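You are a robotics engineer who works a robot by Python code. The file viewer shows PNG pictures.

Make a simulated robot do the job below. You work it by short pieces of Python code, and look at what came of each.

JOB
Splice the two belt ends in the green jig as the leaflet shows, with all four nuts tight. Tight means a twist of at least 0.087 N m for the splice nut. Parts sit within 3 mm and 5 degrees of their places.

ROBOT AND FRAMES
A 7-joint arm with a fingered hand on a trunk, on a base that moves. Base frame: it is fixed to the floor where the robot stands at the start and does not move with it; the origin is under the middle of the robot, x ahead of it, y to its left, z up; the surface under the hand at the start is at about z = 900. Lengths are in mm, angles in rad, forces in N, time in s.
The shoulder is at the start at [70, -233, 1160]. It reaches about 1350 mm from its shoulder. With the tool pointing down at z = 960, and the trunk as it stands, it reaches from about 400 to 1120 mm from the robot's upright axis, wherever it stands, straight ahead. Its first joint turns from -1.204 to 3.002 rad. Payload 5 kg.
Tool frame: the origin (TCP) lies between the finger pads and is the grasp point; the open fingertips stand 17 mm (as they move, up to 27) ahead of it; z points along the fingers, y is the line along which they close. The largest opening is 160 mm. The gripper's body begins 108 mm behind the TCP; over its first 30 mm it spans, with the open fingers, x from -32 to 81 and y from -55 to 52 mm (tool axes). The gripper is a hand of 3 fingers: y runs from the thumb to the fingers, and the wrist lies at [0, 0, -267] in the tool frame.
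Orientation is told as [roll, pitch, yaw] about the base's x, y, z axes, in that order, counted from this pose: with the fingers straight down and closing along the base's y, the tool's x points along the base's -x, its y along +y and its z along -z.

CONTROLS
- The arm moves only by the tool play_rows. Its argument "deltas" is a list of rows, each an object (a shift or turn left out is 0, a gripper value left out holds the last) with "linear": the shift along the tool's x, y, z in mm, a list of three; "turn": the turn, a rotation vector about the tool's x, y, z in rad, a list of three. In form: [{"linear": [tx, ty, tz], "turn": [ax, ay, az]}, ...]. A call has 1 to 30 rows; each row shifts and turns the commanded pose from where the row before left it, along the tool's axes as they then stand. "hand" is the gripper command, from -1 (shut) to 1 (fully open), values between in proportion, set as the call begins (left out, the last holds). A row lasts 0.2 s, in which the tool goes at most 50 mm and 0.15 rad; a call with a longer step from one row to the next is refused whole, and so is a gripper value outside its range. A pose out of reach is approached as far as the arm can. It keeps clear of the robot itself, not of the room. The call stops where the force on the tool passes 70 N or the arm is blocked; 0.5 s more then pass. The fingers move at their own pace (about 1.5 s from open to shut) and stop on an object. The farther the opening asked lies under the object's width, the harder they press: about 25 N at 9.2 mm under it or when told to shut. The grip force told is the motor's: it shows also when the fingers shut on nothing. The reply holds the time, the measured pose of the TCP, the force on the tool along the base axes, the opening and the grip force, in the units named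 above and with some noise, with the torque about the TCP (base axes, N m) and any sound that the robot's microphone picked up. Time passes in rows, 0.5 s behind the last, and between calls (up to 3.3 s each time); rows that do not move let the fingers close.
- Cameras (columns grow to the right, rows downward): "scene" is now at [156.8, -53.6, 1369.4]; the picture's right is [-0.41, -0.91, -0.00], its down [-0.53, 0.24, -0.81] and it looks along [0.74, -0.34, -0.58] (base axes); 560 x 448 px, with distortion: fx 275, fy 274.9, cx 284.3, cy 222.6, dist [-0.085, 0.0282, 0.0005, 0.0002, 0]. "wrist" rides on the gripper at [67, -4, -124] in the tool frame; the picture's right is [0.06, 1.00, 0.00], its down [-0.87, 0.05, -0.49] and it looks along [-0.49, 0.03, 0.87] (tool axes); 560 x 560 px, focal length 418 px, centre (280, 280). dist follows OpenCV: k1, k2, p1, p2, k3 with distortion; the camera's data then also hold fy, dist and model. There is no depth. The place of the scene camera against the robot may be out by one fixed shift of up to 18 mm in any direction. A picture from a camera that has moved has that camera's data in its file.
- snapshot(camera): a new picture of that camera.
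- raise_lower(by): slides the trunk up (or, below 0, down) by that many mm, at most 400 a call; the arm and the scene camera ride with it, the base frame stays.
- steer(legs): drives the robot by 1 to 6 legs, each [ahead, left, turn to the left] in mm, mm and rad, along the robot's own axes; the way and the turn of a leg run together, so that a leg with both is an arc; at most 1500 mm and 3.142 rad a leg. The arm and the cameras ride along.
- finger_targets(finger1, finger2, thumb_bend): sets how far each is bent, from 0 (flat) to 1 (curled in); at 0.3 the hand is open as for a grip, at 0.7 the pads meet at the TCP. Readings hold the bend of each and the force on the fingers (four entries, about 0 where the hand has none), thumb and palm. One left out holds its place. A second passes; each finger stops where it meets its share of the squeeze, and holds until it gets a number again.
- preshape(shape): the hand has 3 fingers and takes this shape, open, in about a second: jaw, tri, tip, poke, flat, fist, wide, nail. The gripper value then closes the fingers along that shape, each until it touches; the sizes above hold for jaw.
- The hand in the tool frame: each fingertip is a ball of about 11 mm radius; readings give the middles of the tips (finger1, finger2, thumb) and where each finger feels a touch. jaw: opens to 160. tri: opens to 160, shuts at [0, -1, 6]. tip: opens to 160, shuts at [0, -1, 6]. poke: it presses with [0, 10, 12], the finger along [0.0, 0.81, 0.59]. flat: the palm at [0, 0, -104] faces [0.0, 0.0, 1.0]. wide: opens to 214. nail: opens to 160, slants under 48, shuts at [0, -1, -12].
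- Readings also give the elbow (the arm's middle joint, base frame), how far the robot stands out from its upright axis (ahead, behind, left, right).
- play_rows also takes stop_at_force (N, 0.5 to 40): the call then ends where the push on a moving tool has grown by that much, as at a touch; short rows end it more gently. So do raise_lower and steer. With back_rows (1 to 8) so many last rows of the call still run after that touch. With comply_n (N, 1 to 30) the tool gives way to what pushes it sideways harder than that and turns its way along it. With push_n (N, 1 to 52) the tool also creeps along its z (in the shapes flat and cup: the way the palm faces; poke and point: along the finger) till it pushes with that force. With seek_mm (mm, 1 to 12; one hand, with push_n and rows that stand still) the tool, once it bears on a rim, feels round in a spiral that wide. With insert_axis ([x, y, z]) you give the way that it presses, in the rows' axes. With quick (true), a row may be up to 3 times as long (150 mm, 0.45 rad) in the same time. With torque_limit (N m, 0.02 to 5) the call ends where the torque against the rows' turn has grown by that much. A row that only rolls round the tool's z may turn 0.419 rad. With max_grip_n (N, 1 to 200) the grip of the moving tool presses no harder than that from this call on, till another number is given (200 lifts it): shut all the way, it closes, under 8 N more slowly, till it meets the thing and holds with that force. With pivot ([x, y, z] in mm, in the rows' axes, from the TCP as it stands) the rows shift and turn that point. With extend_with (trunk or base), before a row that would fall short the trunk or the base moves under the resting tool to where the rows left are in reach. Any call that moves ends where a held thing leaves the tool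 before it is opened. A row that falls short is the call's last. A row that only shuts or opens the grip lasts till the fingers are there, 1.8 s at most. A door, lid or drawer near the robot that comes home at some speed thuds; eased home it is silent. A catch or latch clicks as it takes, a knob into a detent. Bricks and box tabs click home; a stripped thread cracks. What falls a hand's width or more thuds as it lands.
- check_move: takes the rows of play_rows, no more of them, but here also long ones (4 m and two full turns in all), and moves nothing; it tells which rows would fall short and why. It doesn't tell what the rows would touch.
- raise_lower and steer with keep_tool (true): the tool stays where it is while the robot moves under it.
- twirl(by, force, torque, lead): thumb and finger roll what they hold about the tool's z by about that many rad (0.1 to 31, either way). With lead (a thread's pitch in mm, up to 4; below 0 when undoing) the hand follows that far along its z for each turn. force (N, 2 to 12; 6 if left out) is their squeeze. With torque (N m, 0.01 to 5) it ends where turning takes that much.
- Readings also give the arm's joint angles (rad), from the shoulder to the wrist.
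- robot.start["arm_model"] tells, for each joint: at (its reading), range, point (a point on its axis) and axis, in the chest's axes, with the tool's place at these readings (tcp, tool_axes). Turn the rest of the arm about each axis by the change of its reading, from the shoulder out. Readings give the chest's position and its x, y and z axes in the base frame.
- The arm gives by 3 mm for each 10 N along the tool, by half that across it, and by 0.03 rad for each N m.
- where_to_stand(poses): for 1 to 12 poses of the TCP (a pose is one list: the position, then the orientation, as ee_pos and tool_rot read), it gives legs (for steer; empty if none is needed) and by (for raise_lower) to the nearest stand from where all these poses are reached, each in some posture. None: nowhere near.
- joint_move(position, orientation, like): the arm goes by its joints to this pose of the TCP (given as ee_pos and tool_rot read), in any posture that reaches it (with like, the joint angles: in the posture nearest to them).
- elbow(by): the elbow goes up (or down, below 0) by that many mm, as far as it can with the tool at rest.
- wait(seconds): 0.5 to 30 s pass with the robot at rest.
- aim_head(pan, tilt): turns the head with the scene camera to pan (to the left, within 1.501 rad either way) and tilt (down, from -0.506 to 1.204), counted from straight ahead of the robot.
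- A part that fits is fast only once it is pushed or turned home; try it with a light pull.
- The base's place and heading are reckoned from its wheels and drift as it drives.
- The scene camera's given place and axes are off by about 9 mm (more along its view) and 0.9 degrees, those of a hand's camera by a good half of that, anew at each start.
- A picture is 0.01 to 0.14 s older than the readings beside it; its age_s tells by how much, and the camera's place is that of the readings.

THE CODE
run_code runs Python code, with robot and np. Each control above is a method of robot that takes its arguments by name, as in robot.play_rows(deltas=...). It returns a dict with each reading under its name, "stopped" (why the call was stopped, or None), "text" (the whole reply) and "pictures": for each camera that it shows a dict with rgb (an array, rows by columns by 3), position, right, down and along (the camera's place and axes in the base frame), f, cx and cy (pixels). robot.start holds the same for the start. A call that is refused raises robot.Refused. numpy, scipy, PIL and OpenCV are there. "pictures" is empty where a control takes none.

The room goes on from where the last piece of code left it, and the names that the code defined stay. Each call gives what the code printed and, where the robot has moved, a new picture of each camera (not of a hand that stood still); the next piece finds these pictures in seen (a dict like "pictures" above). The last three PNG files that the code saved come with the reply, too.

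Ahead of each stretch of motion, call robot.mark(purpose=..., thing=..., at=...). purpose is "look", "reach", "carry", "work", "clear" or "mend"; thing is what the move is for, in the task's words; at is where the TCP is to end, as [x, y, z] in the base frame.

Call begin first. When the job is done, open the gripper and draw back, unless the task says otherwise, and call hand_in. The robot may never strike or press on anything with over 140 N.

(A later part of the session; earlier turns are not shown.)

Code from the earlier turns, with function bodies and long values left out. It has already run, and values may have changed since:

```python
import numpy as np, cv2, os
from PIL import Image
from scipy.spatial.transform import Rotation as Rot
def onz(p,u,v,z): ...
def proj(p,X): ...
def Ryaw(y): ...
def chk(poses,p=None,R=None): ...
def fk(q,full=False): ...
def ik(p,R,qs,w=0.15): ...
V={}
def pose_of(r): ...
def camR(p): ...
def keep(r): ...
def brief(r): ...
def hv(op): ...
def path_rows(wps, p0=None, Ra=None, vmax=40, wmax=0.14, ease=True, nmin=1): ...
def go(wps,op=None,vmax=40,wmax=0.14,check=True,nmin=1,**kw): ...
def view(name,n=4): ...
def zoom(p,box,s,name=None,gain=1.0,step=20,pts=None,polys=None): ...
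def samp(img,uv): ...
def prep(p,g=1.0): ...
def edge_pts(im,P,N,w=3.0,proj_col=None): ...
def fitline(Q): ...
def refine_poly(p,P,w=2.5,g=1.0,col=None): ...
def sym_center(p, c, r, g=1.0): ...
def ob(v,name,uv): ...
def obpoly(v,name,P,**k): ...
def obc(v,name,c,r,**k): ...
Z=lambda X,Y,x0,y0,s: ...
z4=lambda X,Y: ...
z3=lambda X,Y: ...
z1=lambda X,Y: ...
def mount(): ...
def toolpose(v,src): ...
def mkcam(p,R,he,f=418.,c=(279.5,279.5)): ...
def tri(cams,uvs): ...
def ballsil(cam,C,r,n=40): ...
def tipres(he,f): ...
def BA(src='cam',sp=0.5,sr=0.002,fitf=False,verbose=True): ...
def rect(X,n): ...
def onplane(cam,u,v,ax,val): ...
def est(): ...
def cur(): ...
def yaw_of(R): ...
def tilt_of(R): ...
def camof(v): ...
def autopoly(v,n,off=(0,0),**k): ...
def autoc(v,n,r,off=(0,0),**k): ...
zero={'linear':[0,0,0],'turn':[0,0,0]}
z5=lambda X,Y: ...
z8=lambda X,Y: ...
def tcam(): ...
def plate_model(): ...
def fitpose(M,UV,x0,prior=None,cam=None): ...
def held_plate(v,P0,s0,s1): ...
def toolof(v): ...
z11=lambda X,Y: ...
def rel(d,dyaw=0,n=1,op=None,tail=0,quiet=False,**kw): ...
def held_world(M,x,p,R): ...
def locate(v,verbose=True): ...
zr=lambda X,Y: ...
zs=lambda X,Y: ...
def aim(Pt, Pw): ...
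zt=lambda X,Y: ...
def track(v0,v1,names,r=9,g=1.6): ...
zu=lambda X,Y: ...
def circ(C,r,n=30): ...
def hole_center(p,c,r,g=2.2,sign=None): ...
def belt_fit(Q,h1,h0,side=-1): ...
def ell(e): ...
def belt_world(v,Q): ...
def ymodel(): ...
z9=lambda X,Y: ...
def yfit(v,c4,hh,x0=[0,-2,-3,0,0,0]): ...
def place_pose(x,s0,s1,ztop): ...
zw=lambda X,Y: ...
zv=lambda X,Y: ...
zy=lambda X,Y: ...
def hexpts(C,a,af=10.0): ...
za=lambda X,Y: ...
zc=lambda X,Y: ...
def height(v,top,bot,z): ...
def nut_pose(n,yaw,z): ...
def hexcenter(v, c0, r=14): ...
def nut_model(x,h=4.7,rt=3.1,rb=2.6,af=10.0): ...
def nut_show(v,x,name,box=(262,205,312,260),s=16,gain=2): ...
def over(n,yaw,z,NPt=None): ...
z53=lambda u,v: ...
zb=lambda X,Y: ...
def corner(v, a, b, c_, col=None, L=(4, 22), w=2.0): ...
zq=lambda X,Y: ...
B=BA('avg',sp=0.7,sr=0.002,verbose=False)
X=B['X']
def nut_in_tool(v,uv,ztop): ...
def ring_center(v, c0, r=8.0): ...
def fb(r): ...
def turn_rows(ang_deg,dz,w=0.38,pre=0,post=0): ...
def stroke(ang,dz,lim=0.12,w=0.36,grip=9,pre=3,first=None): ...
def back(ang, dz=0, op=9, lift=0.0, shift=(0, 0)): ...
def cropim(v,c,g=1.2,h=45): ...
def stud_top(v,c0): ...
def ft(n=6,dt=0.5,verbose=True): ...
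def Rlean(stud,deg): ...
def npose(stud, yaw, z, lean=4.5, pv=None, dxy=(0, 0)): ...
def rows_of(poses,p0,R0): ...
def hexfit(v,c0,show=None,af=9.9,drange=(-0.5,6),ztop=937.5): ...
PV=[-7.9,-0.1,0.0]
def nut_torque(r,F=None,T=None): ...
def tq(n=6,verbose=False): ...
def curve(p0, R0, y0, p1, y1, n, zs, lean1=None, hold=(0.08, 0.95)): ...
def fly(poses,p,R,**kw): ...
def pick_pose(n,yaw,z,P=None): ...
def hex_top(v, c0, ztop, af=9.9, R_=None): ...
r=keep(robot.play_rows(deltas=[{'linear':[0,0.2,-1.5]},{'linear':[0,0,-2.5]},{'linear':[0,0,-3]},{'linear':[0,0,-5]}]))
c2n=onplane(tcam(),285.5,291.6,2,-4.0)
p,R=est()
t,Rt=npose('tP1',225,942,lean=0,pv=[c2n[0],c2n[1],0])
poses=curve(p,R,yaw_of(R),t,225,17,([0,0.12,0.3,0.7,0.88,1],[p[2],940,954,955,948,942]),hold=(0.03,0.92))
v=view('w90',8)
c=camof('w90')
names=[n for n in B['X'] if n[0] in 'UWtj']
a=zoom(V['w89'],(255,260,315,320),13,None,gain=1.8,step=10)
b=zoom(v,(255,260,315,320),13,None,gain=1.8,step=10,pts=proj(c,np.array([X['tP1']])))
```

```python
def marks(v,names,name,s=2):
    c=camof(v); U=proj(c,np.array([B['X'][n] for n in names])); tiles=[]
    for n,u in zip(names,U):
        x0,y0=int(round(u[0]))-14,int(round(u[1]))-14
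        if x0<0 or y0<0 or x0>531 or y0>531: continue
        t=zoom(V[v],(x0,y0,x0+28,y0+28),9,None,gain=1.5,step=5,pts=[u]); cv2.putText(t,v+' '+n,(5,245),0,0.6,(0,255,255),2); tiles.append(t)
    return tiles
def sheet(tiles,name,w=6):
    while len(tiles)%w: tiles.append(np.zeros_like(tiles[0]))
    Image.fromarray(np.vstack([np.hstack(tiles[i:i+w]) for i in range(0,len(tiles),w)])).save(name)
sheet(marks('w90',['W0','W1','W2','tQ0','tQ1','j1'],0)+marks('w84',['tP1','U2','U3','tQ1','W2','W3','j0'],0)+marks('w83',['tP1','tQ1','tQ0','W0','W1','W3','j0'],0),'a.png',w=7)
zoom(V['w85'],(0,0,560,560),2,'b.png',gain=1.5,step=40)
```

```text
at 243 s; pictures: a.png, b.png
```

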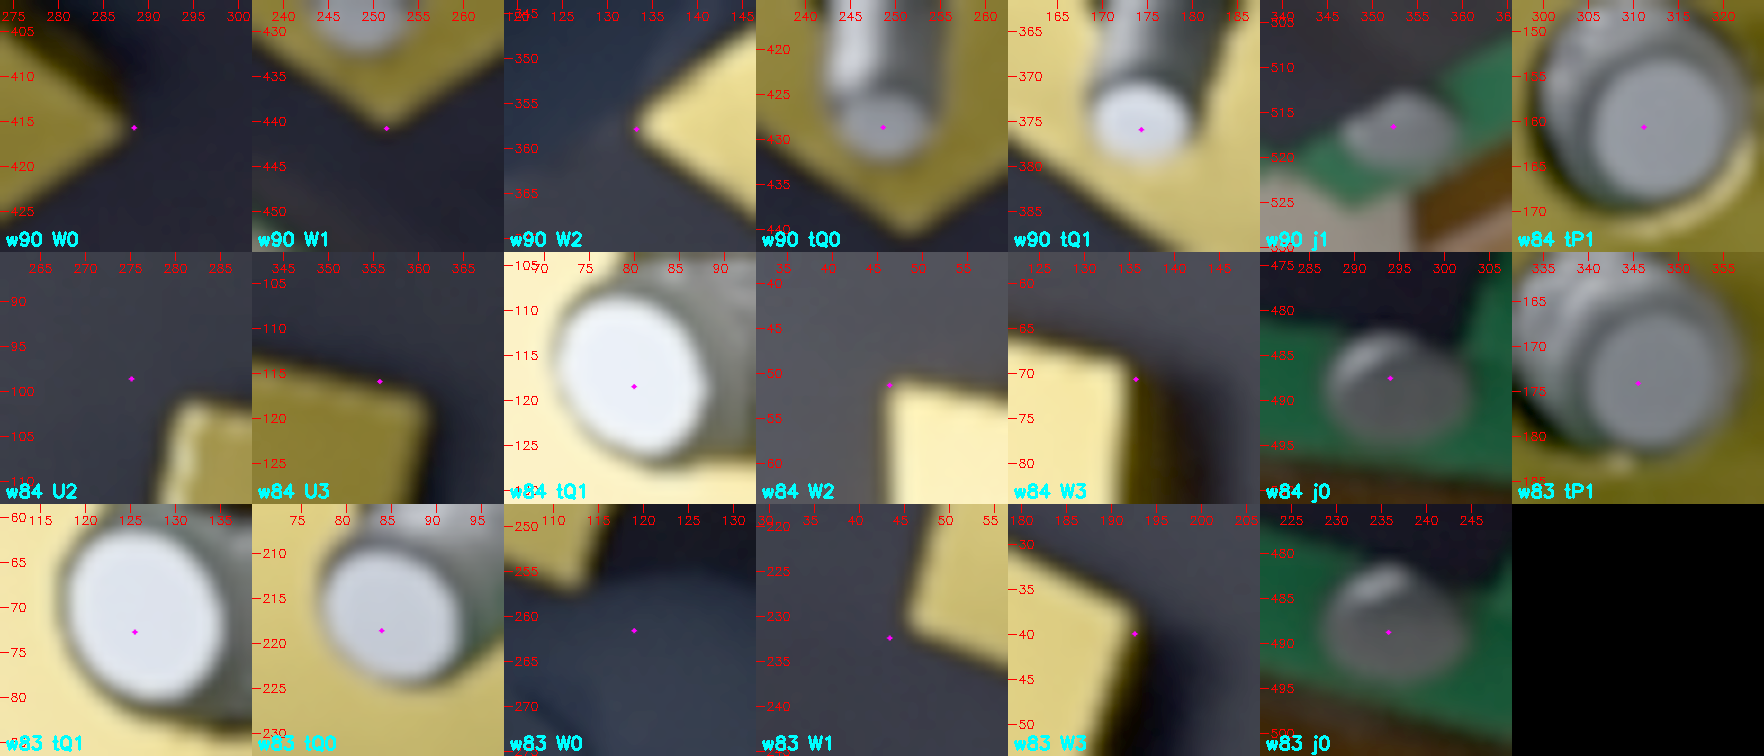

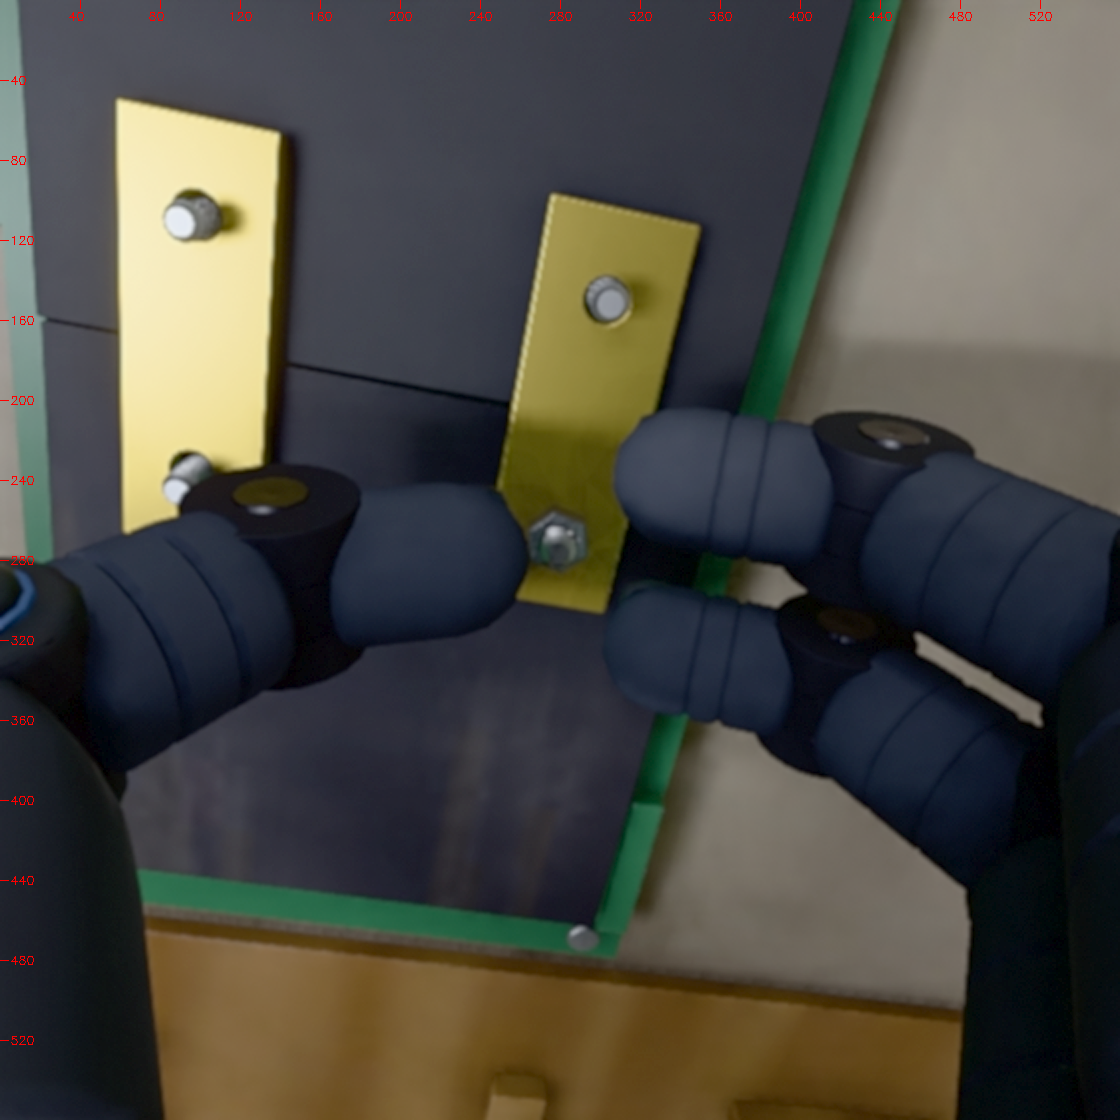

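```python
def disc(v,c0,r=None):
    # centre of a bright disc, from edge points on rays
    S=cropim(v,c0,h=min(25,int(c0[0]),int(c0[1]))); c=np.array(c0,float); a=np.linspace(0,2*np.pi,48,endpoint=False); N=np.stack([np.cos(a),np.sin(a)],1)
    cam=camof(v); P=onz(cam,c[0],c[1],937.45); E=proj(cam,np.array([P+[2.25*np.cos(q),2.25*np.sin(q),0] for q in a]))-proj(cam,np.array([P]))
    N=E/np.linalg.norm(E,axis=1)[:,None]; t=np.arange(-1.6,1.61,0.1)
    for _ in range(5):
        Q=c+E; s=S(Q[:,None]+t[None,:,None]*N[:,None])[...,2]; g=np.abs(np.gradient(s,axis=1)); d=t[g.argmax(1)]; w=np.sqrt(g.max(1))
        c=c+np.linalg.lstsq(np.c_[N,np.ones(48)]*w[:,None],d*w,rcond=None)[0][:2]
    return c
def obs_disc(v,n,c0=None):
    c0=proj(camof(v),np.array([B['X'][n]]))[0] if c0 is None else c0
    c=disc(v,c0); ob(v,n,c); return c.round(1)
print(obs_disc('w90','tQ0',(248.7,428.8)),obs_disc('w90','tQ1',(174.5,374.7)))
ob('w90','W0',(287.6,416.2)); ob('w90','W1',(251.5,440.6)); ob('w90','W2',(133.0,357.8)); ob('w90','j1',(352.9,517.3))
p90,R90=locate('w90')
print(obs_disc('w84','tQ1',(79.5,117.2))); ob('w84','W2',(46.2,50.6)); ob('w84','W3',(135.0,68.6)); ob('w84','j0',(294.8,488.6)); locate('w84')
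print(obs_disc('w83','tQ1',(126.5,70.9)),obs_disc('w83','tQ0',(85,217))); ob('w83','W3',(192.6,37.6)); ob('w83','j0',(236.5,488)); locate('w83')
print(obs_disc('w85','tQ1',(89.5,108.8))); ob('w85','W2',(57.8,48.8)); ob('w85','W3',(140.3,66.0)); ob('w85','j0',(291,468.7)); locate('w85')
Ps=[]
for v_,c0 in(('w84',(313,160.8)),('w83',(346.8,174.2)),('w85',(305,150.5))):
    c=disc(v_,c0); P=onz(B['cams'][v_],c[0],c[1],937.5); Ps.append(P); print(v_,c.round(1),P.round(2))
print('old',X['tP1'].round(2)); PP1=np.mean(Ps,0)
print('stud in tool',(R90.T@(PP1-p90)).round(2),'nut',onplane(tcam(),284.2,290.7,2,-4.0).round(2))
```

```text
[248.5 428.2] [174.2 375.1]
locate w90 [-0.09 -0.26 -0.04] [ 0.002  -0.0002 -0.0005] res {'tQ0': [-0.0, 0.3], 'tQ1': [-0.1, 0.5], 'W0': [0.7, -0.6], 'W1': [-0.2, 0.2], 'W2': [-0.0, -0.2], 'j1': [-0.4, -0.3]} 
 tool [561.86   7.28 943.94] -135.28 [-0.005  0.007]
[ 79.9 117.2]
locate w84 [-0.1  -0.39 -0.5 ] [ 0.0016  0.001  -0.0011] res {'tQ1': [-0.3, 0.1], 'W2': [-0.3, -0.6], 'W3': [0.6, 0.7], 'j0': [-0.0, -0.3]} 
 tool [557.13 -35.71 930.72] -80.44 [0.0114 0.0913]
[126.7  70.9] [ 85.1 217. ]
locate w83 [-0.02 -0.57  0.17] [ 0.0005  0.0002 -0.0011] res {'tQ1': [-0.4, -0.2], 'tQ0': [-0.4, -0.1], 'W3': [0.7, 0.4], 'j0': [0.1, -0.2]} 
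 tool [555.17 -36.03 930.45] -66.51 [0.0326 0.0894]
[ 89.6 110.6]
locate w85 [-0.44  0.36  0.36] [ 0.0007  0.0005 -0.0014] res {'tQ1': [-0.4, 0.1], 'W2': [-0.1, -0.4], 'W3': [0.5, 0.4], 'j0': [-0.1, -0.1]} 
 tool [558.69 -36.68 941.22] -80.41 [0.0138 0.0916]
w84 [312.8 160.9] [ 5.5751e+02 -8.3000e-01  9.3750e+02]
w83 [348.4 173. ] [ 5.578e+02 -4.800e-01  9.375e+02]
w85 [304.9 151.9] [557.35  -0.99 937.5 ]
old [ 5.5714e+02 -5.3000e-01  9.3749e+02]
stud in tool [-8.77  2.72  6.37] nut [-7.89  1.07 -4.  ]
at 243 s; pictures: none, as the robot has not moved
```

```python
r=keep(robot.play_rows(deltas=[{'linear':[-0.6,1.1,1.5]},{'linear':[-0.3,0.6,1.7]},{'linear':[0,0,1.0]}],stop_at_force=3)); fb(r)
v=view('w91',8)
LM=['tQ0','tQ1','W0','W1','W2','j1']
track('w90','w91',LM); p,R=locate('w91'); st=R.T@(PP1-p); print('stud in tool',st.round(2))
def hole_show(v,st,name,cn=None):
    a=zoom(V[v],(262,265,307,312),17,None,gain=1.8,step=5)
    polys=[proj(tcam(),np.array(circ(st,2.25)))]
    if cn is not None: polys+=[proj(tcam(),np.array(circ(cn,3.05))),proj(tcam(),np.array(circ(cn+[0,0,4.8],3.05)))]
    b=zoom(V[v],(262,265,307,312),17,None,gain=1.8,step=5,polys=polys)
    Image.fromarray(np.hstack([a,b])).save(name)
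cn=onplane(tcam(),284.2,290.7,2,-4.0)
hole_show('w91',st,'a.png',cn)
```

```text
243.9 None pos [563.2, 5.5, 939.2] rot [-0.003, 0.004, -2.36] F [0.0, -0.3, 0.5] T [0.03, -0.02, -0.01] op 0.2 g 9.3
   tips [[15.8, 5.1, -13.8], [-14.5, 11.9, -10.3], [-0.4, -11.6, -12.8]] touch [None, [-9.0, 5.3, -0.9], [-6.6, -4.2, -1.3]] ff [0.1, 6.8, 0.0, 0.0, 6.6, 0.0] allow [5.76, -0.175] {}
track {'tQ0': [-0.7, 1.3, 0.18], 'tQ1': [-1.1, 1.0, 0.13], 'W0': [-0.5, 1.4, 0.1], 'W1': [-0.8, 1.5, 0.1], 'W2': [-1.0, 1.2, 0.11], 'j1': [-0.3, 1.9, 0.13]}
locate w91 [ 0.3  -0.14 -0.47] [ 0.0028 -0.0006 -0.0001] res {'tQ0': [-0.1, 0.4], 'tQ1': [-0.1, 0.6], 'W0': [0.7, -0.6], 'W1': [-0.0, 0.2], 'W2': [-0.0, -0.4], 'j1': [-0.3, -0.4]} 
 tool [562.98   5.81 939.41] -135.31 [-0.0067  0.0061]
stud in tool [-8.5   0.88  1.85]
at 244 s; pictures: scene, wrist, a.png
```

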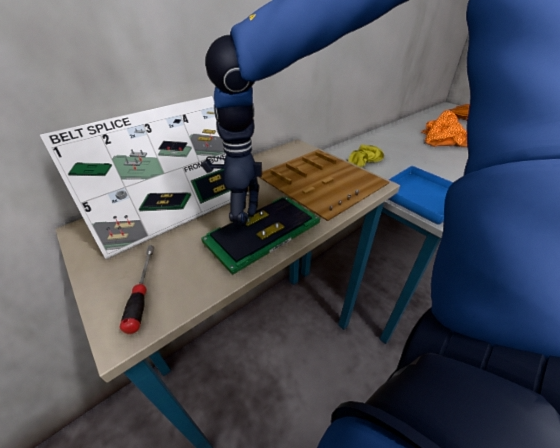

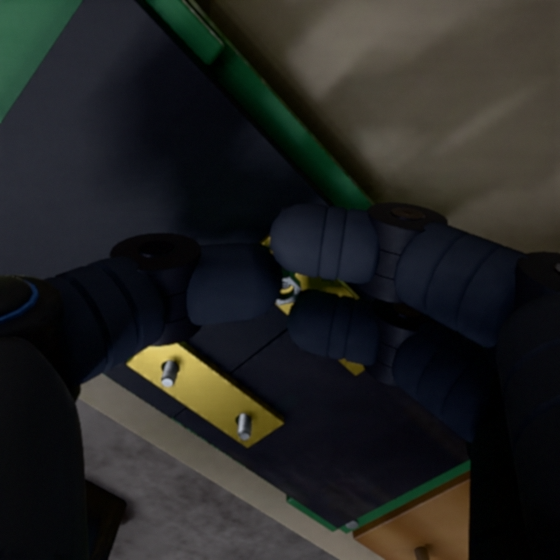

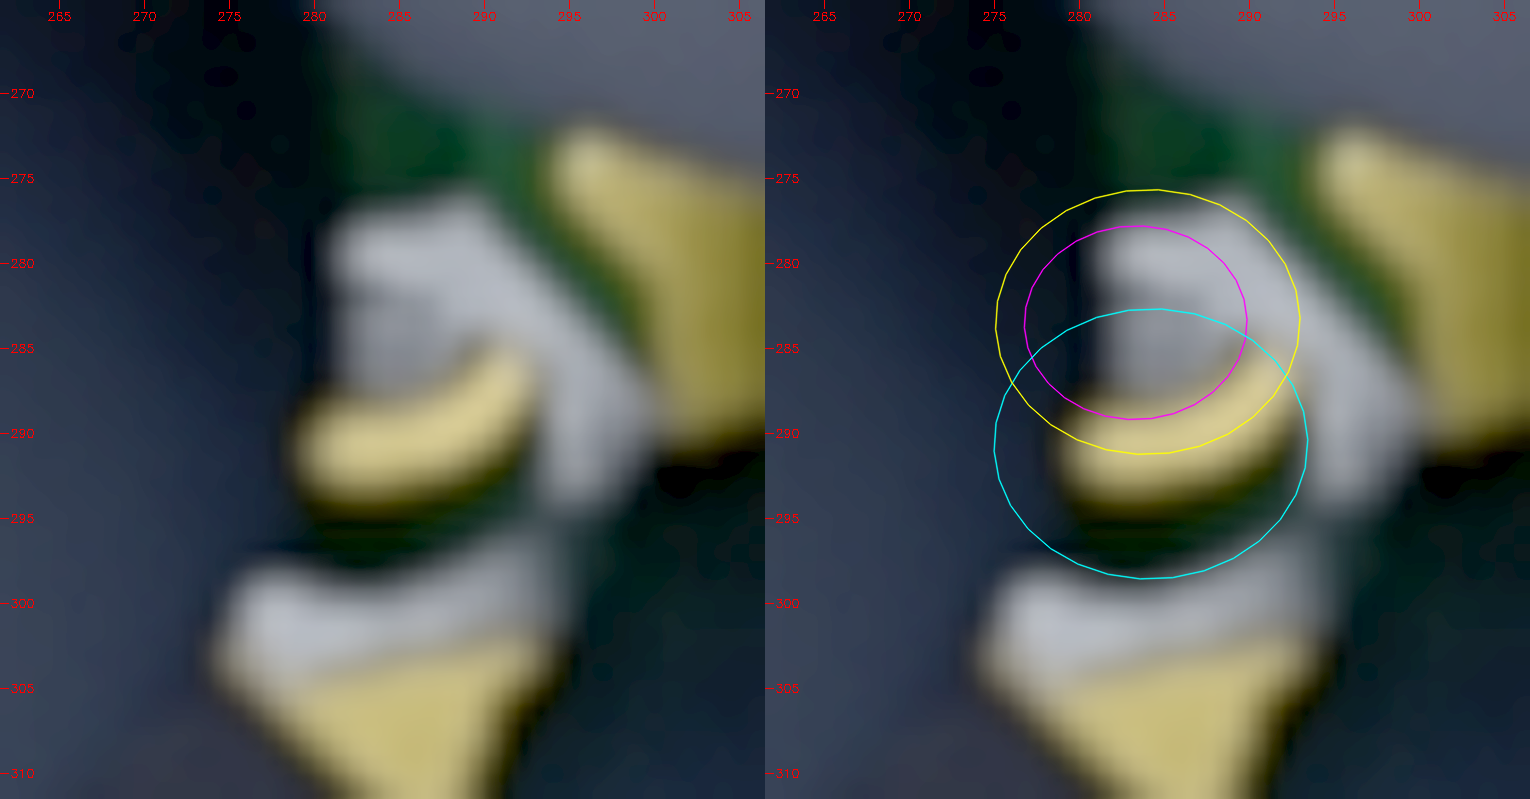

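```python
r=keep(robot.play_rows(deltas=[{'linear':[-0.1,0,1.2]}]+[{'linear':[0,0,1.2]}]*5,stop_at_force=3)); fb(r)
v=view('w92',8)
track('w90','w92',LM); p,R=locate('w92'); st=R.T@(PP1-p); print('stud in tool',st.round(2))
hole_show('w92',st,'a.png',cn)
```

```text
245.7 stopped in row 6: the force on the tool changed by as much as was asked; the commanded pose now lies on the row's line, as far along as the tool got pos [562.3, 4.5, 933.4] rot [-0.006, 0.004, -2.361] F [-0.1, 0.7, 0.9] T [0.01, 0.0, 0.01] op 0.2 g 8.9
   tips [[15.8, 5.1, -13.8], [-14.5, 11.9, -10.3], [-0.2, -12.2, -11.4]] touch [None, [-8.7, 4.6, -0.7], [-6.7, -4.6, -1.3]] ff [0.0, 7.3, 0.0, 0.0, 7.3, 0.0] allow [5.76, -0.175] {}
track {'tQ0': [-0.9, -0.3, 0.21], 'tQ1': [-0.9, -0.1, 0.22], 'W0': [-1.1, 0.2, 0.06], 'W1': [-0.9, 0.5, 0.15], 'W2': [-0.8, 0.3, 0.13], 'j1': [-0.4, 1.0, 0.27]}
locate w92 [ 0.37 -0.24  0.16] [ 0.003  -0.0007 -0.0005] res {'tQ0': [-0.1, 0.8], 'tQ1': [-0.2, 0.6], 'W0': [1.0, -0.5], 'W1': [-0.1, 0.0], 'W2': [-0.1, -0.6], 'j1': [-0.4, -0.5]} 
 tool [562.4    5.22 933.6 ] -135.33 [-0.0072  0.0061]
stud in tool [-7.63  0.83 -3.95]
at 246 s; pictures: scene, wrist, a.png
```

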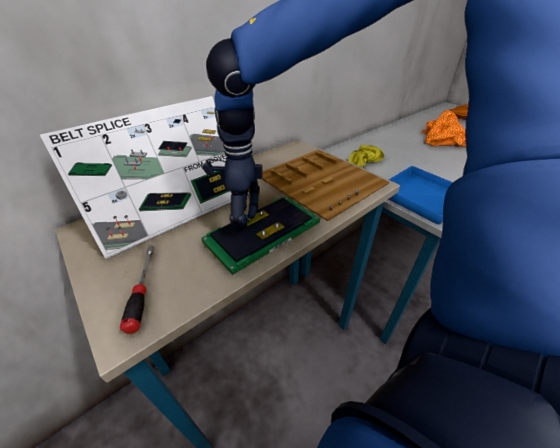

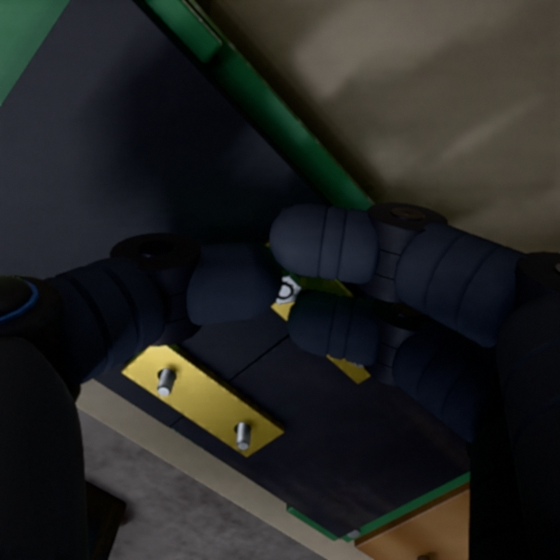

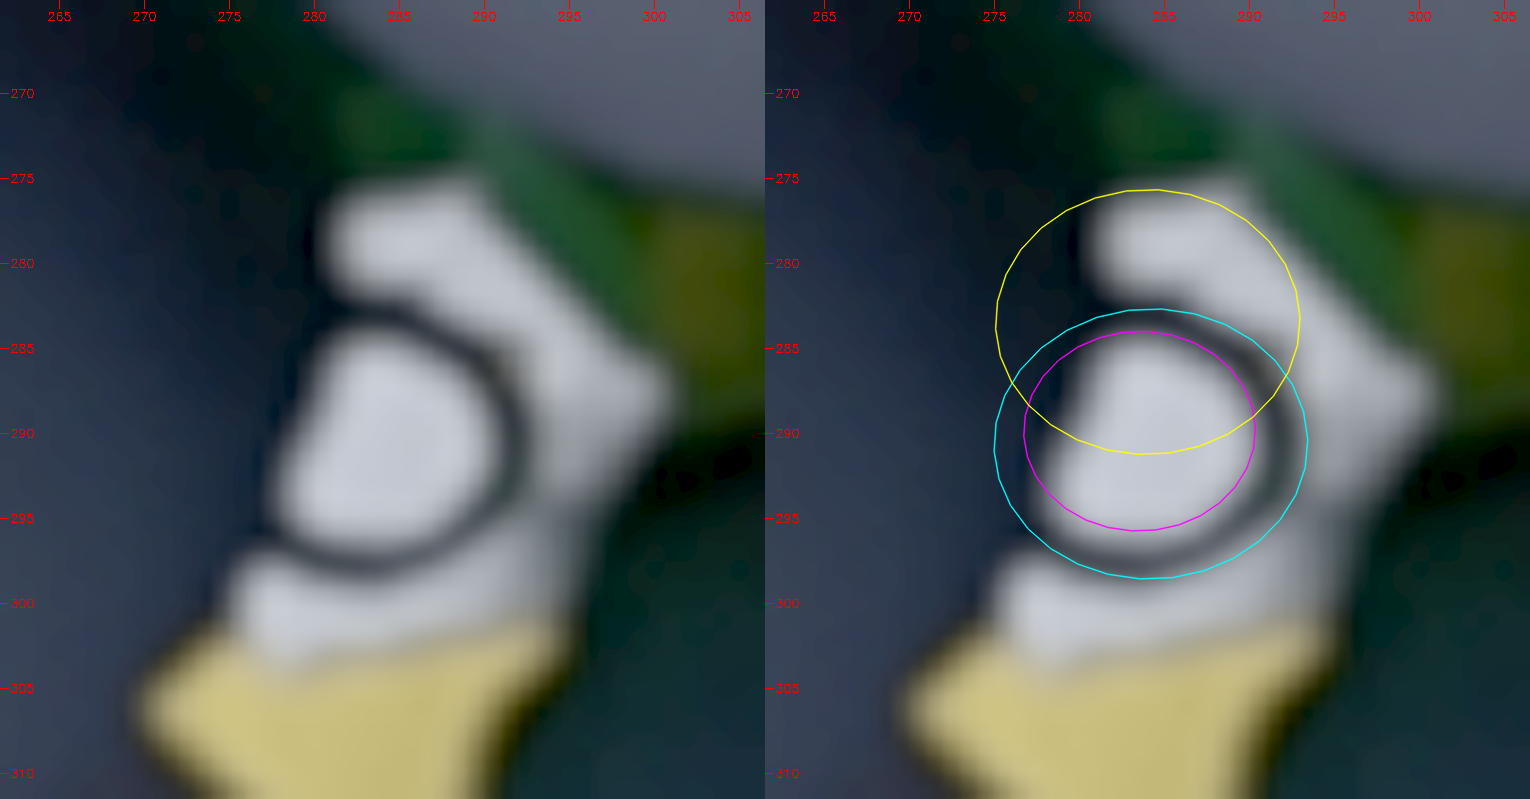

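```python
X['tP1']=PP1.copy()
def turn_held(ang,dz,push=0.0,w=0.3,lim=0.12,pv=None):
    rows=turn_rows(ang,dz,w=w); rows[0]['linear'][2]+=push
    r=keep(robot.play_rows(deltas=rows,pivot=PV if pv is None else pv,torque_limit=lim,quick=True)); fb(r); return r
def swing_back(stud,yaw1,z1,lean=4.6,op=10,lift=0.8):
    p,R=est(); y0=yaw_of(R); y0=y0 if y0>-120 else y0+360
    L0=R@Ryaw(np.radians(y0)).T; rv=Rot.from_matrix(Rlean(stud,lean)@L0.T).as_rotvec()
    pv=np.array(PV)+[0,0,-2]; c0=p+R@pv; c1=np.array([X[stud][0],X[stud][1],z1+2])
    a=np.radians(yaw1-y0); n=int(np.ceil(a/0.41+0.8)); wt=np.ones(n); wt[0]=wt[-1]=0.6; S=np.cumsum(wt)/wt.sum()
    poses=[(p,R),(p,R)]
    for s in S:
        Rq=Rot.from_rotvec(rv*min(1,s*2.5)).as_matrix()@L0@Ryaw(np.radians(y0)+a*s); c=c0+(c1-c0)*s
        c[2]=np.interp(s,[0,0.12,0.8,1],[c0[2],max(c0[2],c1[2])+lift,max(c0[2],c1[2])+lift,c1[2]])
        poses.append((c-Rq@pv,Rq))
    r=keep(robot.play_rows(deltas=rows_of(poses,p,R),hand=hv(op),quick=True)); fb(r); return r
NV=[93]
def look_nut(stud,show='a.png',dr=(-0.5,6)):
    NV[0]+=1; w='w%d'%NV[0]; view(w,5); u=proj(camof(w),np.array([X[stud]]))[0]
    h=hexfit(w,u,show=show,drange=dr); h['w']=w; return h
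robot.mark(purpose='work',thing='second nut',at=npose('tP1',-100,932.3,lean=0)[0].round(1).tolist())
r=turn_held(325,0.6,push=0.35,pv=[-7.7,0.7,0])
if r['stopped'] is None:
    swing_back('tP1',200,932.2); h=look_nut('tP1')
```

```text
250.1 None pos [558.6, 5.9, 933.0] rot [-0.005, 0.002, -1.753] F [2.6, -1.3, 1.6] T [-0.02, -0.04, 0.04] op 0.2 g 8.5
   tips [[14.5, 3.6, -13.9], [-14.5, 11.9, -10.3], [-0.2, -12.2, -11.4]] touch [None, [-8.7, 5.1, -0.8], [-7.1, -5.8, -0.7]] ff [0.0, 9.6, 0.0, 0.0, 6.3, 0.0] allow [0.0, -5.934] {}
255.4 None pos [565.3, 2.7, 930.8] rot [0.077, -0.025, -2.791] F [0.1, -0.8, -0.1] T [0.0, 0.02, 0.01] op 10.5 g 0.0
   tips [[14.3, 14.6, -12.2], [-15.5, 16.0, -12.1], [0.0, -17.5, -13.1]] touch None ff [0.0, 0.0, 0.0, 0.0, 0.0, 0.0] allow [5.236, -0.698] {}
w94 px [284.3 298.5] stud [ 5.5668e+02 -2.0000e-01  9.3750e+02] nut in tool [-9.68  0.9  -1.98] depth 2.4 flat(base) 46.0 delta 4.1 yaw -159.9 pivot z 931.5
at 255 s; pictures: scene, wrist, a.png
```

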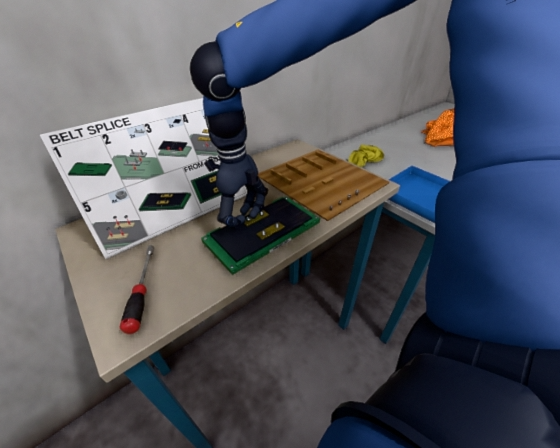

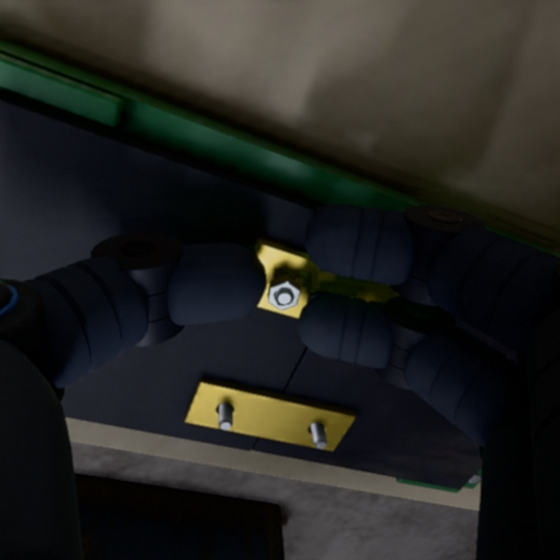

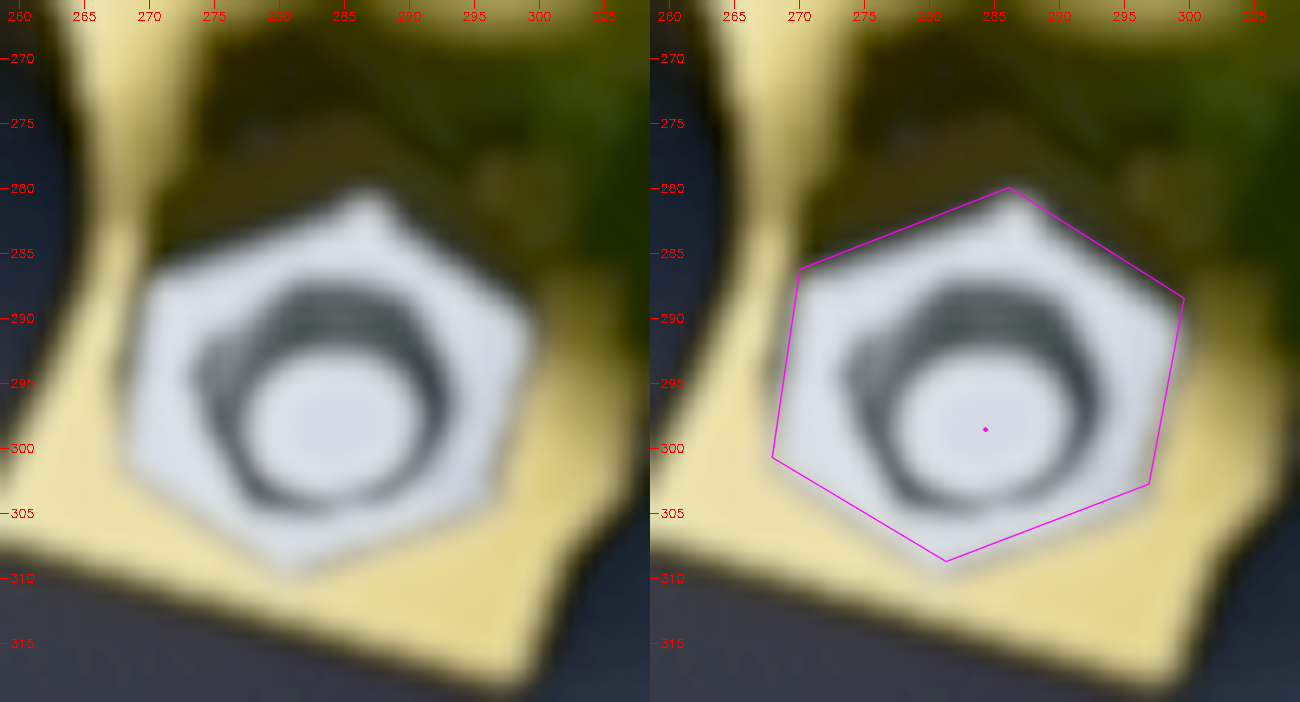

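```python
PV=[-7.9,0.2,0.0]
def pinch(h,dz=0.0,grip=9,k=0.9):
    e=(h['nt'][:2]-np.array(PV[:2]))*k
    if np.linalg.norm(e)<0.4: e*=0
    assert np.linalg.norm(e)<3
    r=keep(robot.play_rows(deltas=[{'linear':[float(e[0]),float(e[1]),dz]},zero,zero],hand=-1,max_grip_n=grip)); fb(r)
    t=r.get('touch'); ok=t is not None and t[1] is not None and t[2] is not None and -12.5<t[1][0]<-6.5 and -9.5<t[2][0]<-3.5 and t[1][1]-t[2][1]>8
    if not ok: print('PINCH?')
    return ok
if pinch(h,0.0):
    r=turn_held(299,0.6,w=0.36)
    if r['stopped'] is None:
        back(299,dz=0.0,lift=0.0,op=10); h=look_nut('tP1')
```

```text
256.5 None pos [563.8, 0.2, 931.0] rot [0.077, -0.025, -2.791] F [-0.1, 1.3, -0.9] T [0.05, 0.02, 0.0] op 2.0 g 8.4
   tips [[15.5, 8.5, -12.3], [-15.0, 12.0, -10.5], [0.1, -14.5, -13.1]] touch [None, [-9.3, 3.5, -2.7], [-6.9, -4.4, -1.5]] ff [0.0, 3.8, 0.0, 0.0, 5.6, 0.1] allow [5.236, -0.698] {}
PINCH?
at 256 s; pictures: scene, wrist
```

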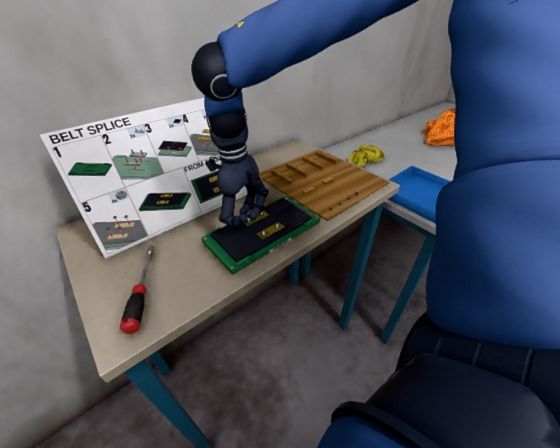

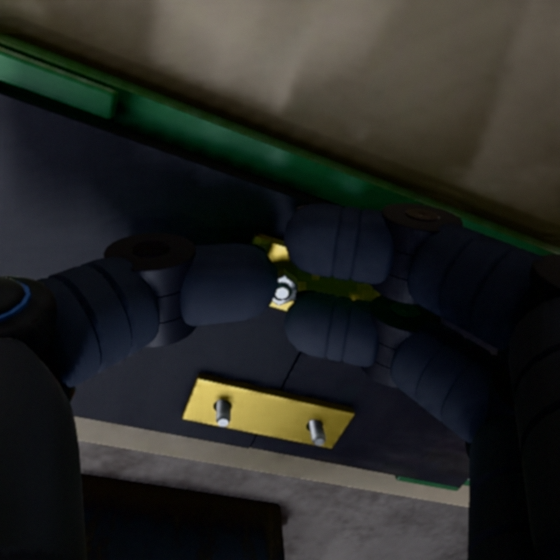

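```python
def pinch(h,dz=0.0,grip=9,k=0.9):
    e=(h['nt'][:2]-np.array(PV[:2]))*k
    if np.linalg.norm(e)<0.4: e*=0
    assert np.linalg.norm(e)<3
    r=keep(robot.play_rows(deltas=[{'linear':[float(e[0]),float(e[1]),dz]},zero,zero],hand=-1,max_grip_n=grip)); fb(r)
    t=r.get('touch'); ok=t is not None and t[1] is not None and t[2] is not None and -13<t[1][0]<-6 and -10<t[2][0]<-3 and t[1][1]-t[2][1]>6.5 and t[2][1]>-9 and t[1][1]<9
    if not ok: print('PINCH?')
    return ok
r=turn_held(299,0.5,w=0.36)
if r['stopped'] is None:
    back(299,dz=0.0,lift=0.0,op=10); h=look_nut('tP1')
```

```text
260.1 None pos [557.1, 5.0, 930.8] rot [0.017, -0.08, -1.728] F [-1.6, 2.2, 0.3] T [0.03, 0.01, 0.01] op 0.0 g 9.4
   tips [[15.6, 5.1, -14.1], [-14.7, 11.2, -10.5], [-0.4, -12.0, -13.2]] touch [None, [-8.8, 6.9, -0.4], [-6.9, -3.9, -2.0]] ff [0.0, 6.3, 0.0, 0.1, 7.5, 0.0] allow [0.0, -5.934] {}
264.8 None pos [563.4, 1.3, 932.4] rot [0.083, -0.018, -2.788] F [-0.4, 0.2, -0.5] T [0.02, 0.0, 0.01] op 10.0 g 0.1
   tips [[14.8, 14.9, -12.1], [-15.7, 16.2, -10.7], [-0.3, -17.2, -13.3]] touch None ff [0.0, 0.0, 0.1, 0.0, 0.0, 0.0] allow [5.236, -0.698] {}
w95 px [285.7 291.9] stud [556.61  -1.85 937.5 ] nut in tool [-7.88  1.2  -0.36] depth 2.75 flat(base) 47.0 delta 3.2 yaw -159.8 pivot z 932.81
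at 265 s; pictures: scene, wrist, a.png
```

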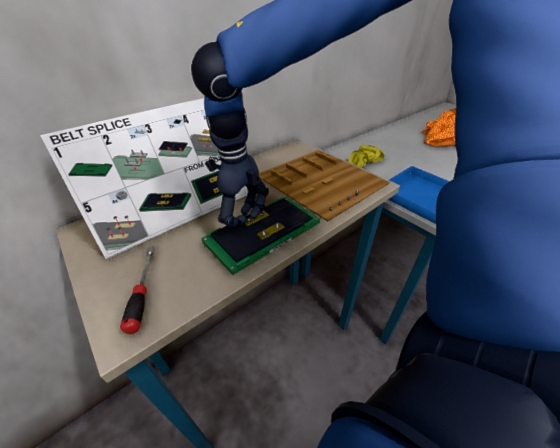

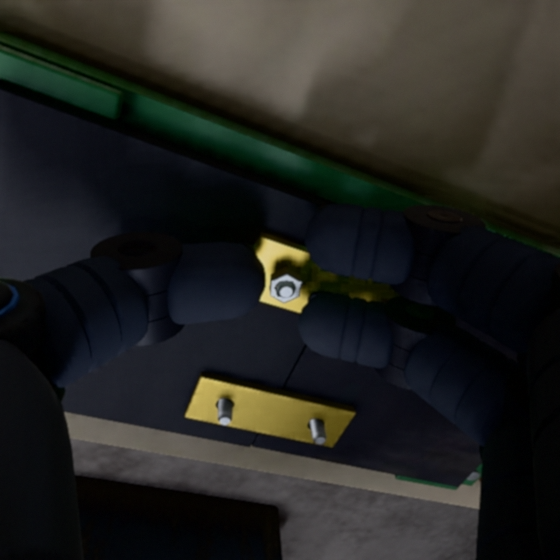

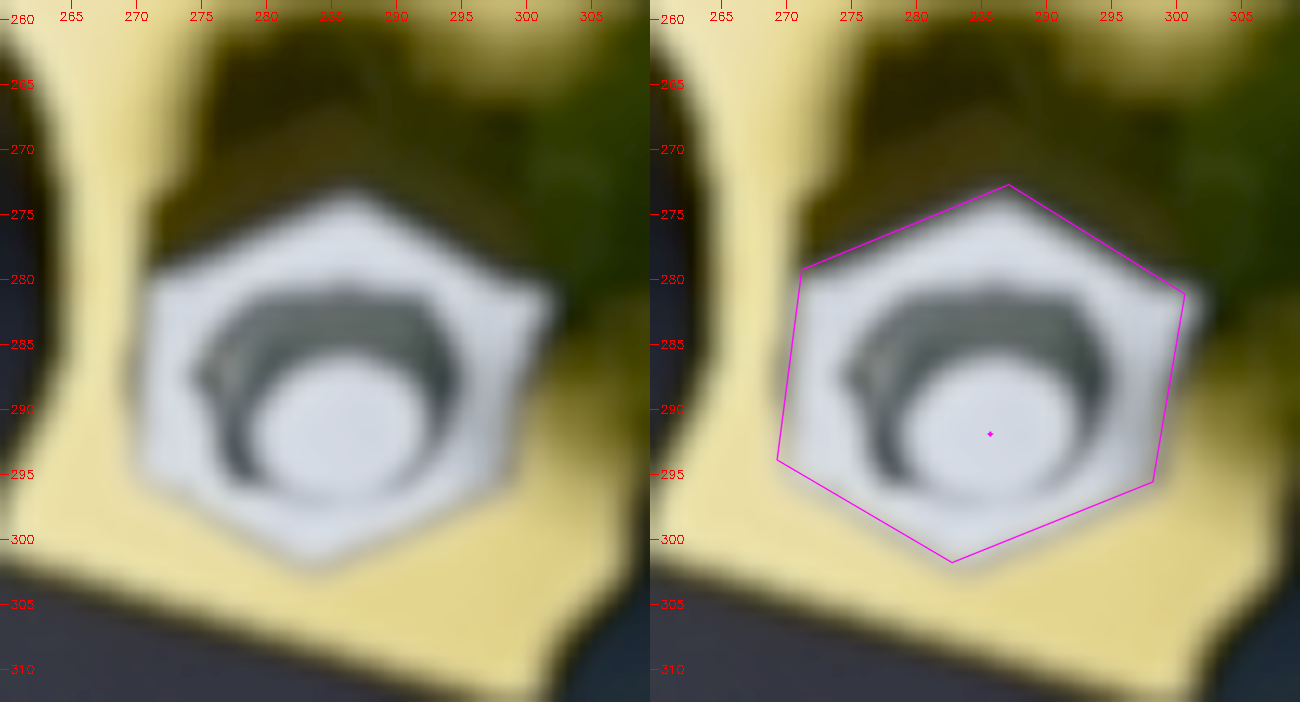

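```python
if pinch(h,1.1,k=0.7):
    r=turn_held(299,0.5,w=0.36)
    if r['stopped'] is None:
        back(299,dz=0.0,lift=0.5,op=10); h=look_nut('tP1')
```

```text
266.6 None pos [564.3, 0.5, 931.3] rot [0.079, -0.02, -2.79] F [1.6, 1.1, 0.8] T [-0.01, -0.01, 0.04] op 0.0 g 8.5
   tips [[15.3, 6.1, -13.7], [-14.7, 12.8, -9.3], [0.3, -12.5, -12.9]] touch [None, [-8.5, 5.0, -1.6], [-6.8, -5.3, -1.0]] ff [0.1, 5.4, 0.0, 0.0, 6.3, 0.1] allow [5.236, -0.698] {}
270.2 None pos [558.2, 6.0, 929.5] rot [0.021, -0.081, -1.729] F [-0.5, 2.1, 0.2] T [0.0, 0.02, 0.0] op 0.0 g 8.8
   tips [[15.3, 6.1, -13.7], [-14.7, 12.8, -9.3], [0.2, -12.3, -11.0]] touch [None, [-9.9, 4.6, -1.8], [-6.5, -5.1, -0.4]] ff [0.0, 6.5, 0.1, 0.1, 7.2, 0.0] allow [0.0, -5.934] {}
275.1 None pos [563.5, 0.6, 929.8] rot [0.077, -0.021, -2.79] F [0.6, -0.6, 0.3] T [0.0, -0.02, -0.02] op 9.9 g 0.0
   tips [[15.3, 14.9, -12.4], [-15.1, 15.5, -11.5], [-0.2, -17.4, -13.0]] touch None ff [0.0, 0.1, 0.0, 0.0, 0.1, 0.1] allow [5.236, -0.698] {}
w96 px [283.5 295.1] stud [556.91  -1.36 937.5 ] nut in tool [-7.4   0.38 -2.4 ] depth 3.6 flat(base) 49.5 delta 0.6 yaw -159.9 pivot z 930.0
at 275 s; pictures: scene, wrist, a.png
```

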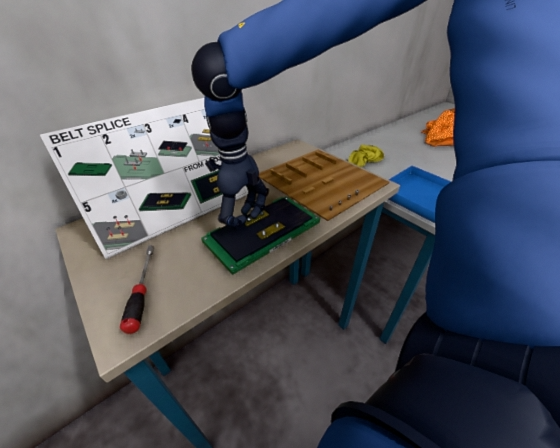

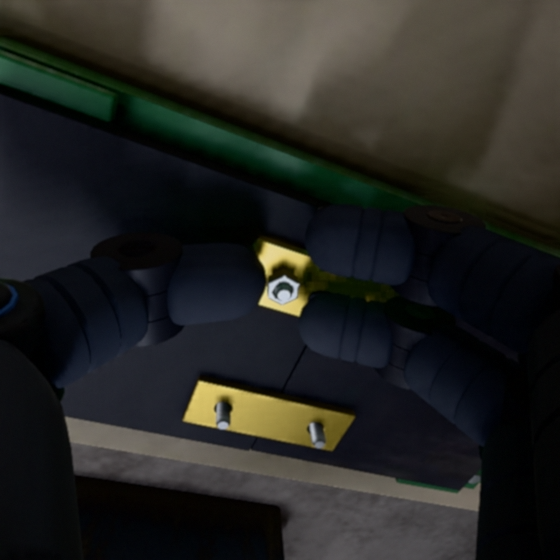

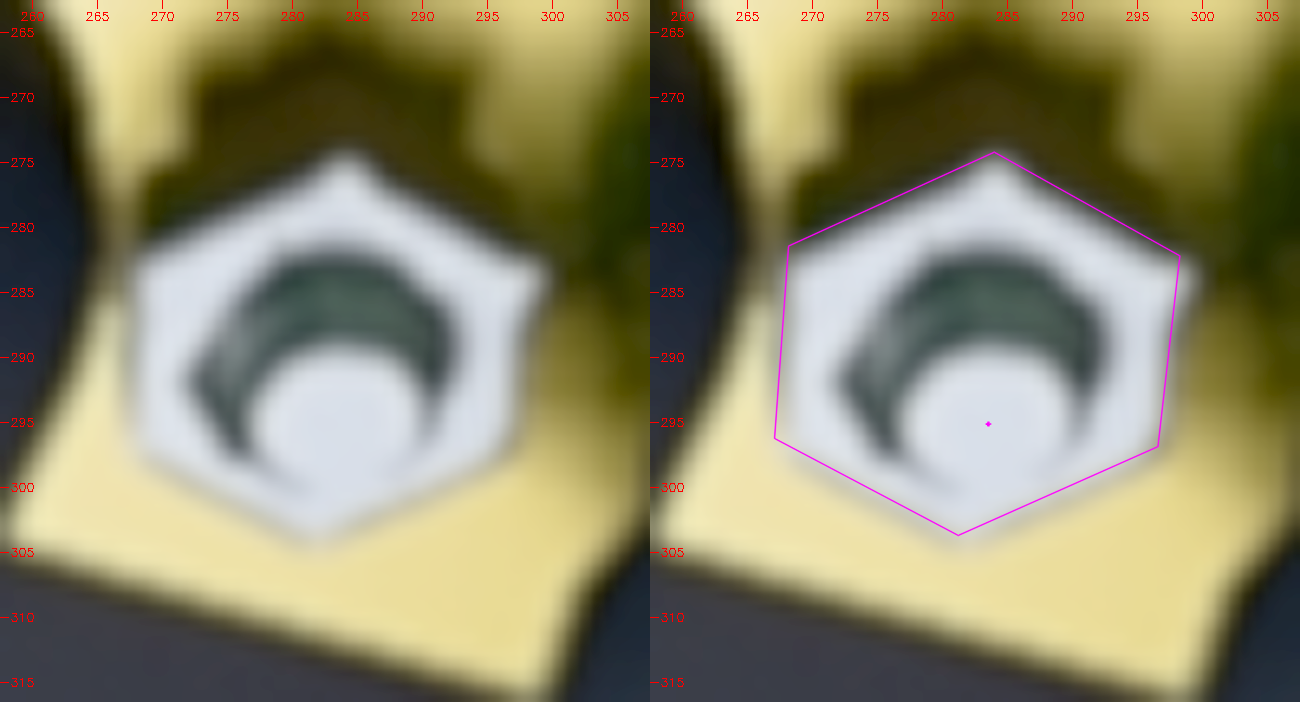

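```python
if pinch(h,0.0,k=0.7):
    r=turn_held(299,0.3,w=0.36,lim=0.1)
    if r['stopped'] is None:
        back(299,dz=0.0,lift=0.8,op=10); h=look_nut('tP1')
```

```text
276.6 None pos [563.4, 0.8, 929.6] rot [0.079, -0.021, -2.79] F [-0.3, 1.1, 0.4] T [-0.04, 0.02, 0.03] op 1.7 g 8.8
   tips [[15.3, 6.5, -14.4], [-15.3, 11.8, -12.3], [0.0, -13.1, -12.8]] touch [None, [-10.1, 4.6, -2.2], [-6.0, -5.1, -1.9]] ff [0.0, 4.9, 0.0, 0.0, 5.7, 0.0] allow [5.236, -0.698] {}
280.2 None pos [556.8, 4.9, 929.9] rot [0.014, -0.081, -1.726] F [-0.3, 2.2, 0.6] T [-0.01, -0.02, 0.01] op 0.8 g 8.6
   tips [[14.5, 6.6, -13.9], [-14.8, 13.8, -10.7], [-0.1, -12.1, -14.2]] touch [None, [-9.2, 6.7, -1.2], [-7.9, -3.4, -1.5]] ff [0.0, 4.9, 0.1, 0.1, 6.3, 0.0] allow [0.0, -5.934] {}
284.8 None pos [564.7, 1.4, 930.4] rot [0.08, -0.02, -2.79] F [1.0, 0.5, -0.4] T [-0.01, -0.01, 0.01] op 9.6 g 0.0
   tips [[15.0, 15.3, -12.2], [-15.2, 14.7, -12.0], [-0.2, -17.1, -13.8]] touch None ff [0.0, 0.0, 0.0, 0.1, 0.0, 0.1] allow [5.236, -0.698] {}
w97 px [283.6 294.5] stud [ 5.5695e+02 -6.2000e-01  9.3750e+02] nut in tool [-7.71  0.37 -0.75] depth 4.35 flat(base) 48.5 delta 1.6 yaw -159.9 pivot z 930.89
at 285 s; pictures: scene, wrist, a.png
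```

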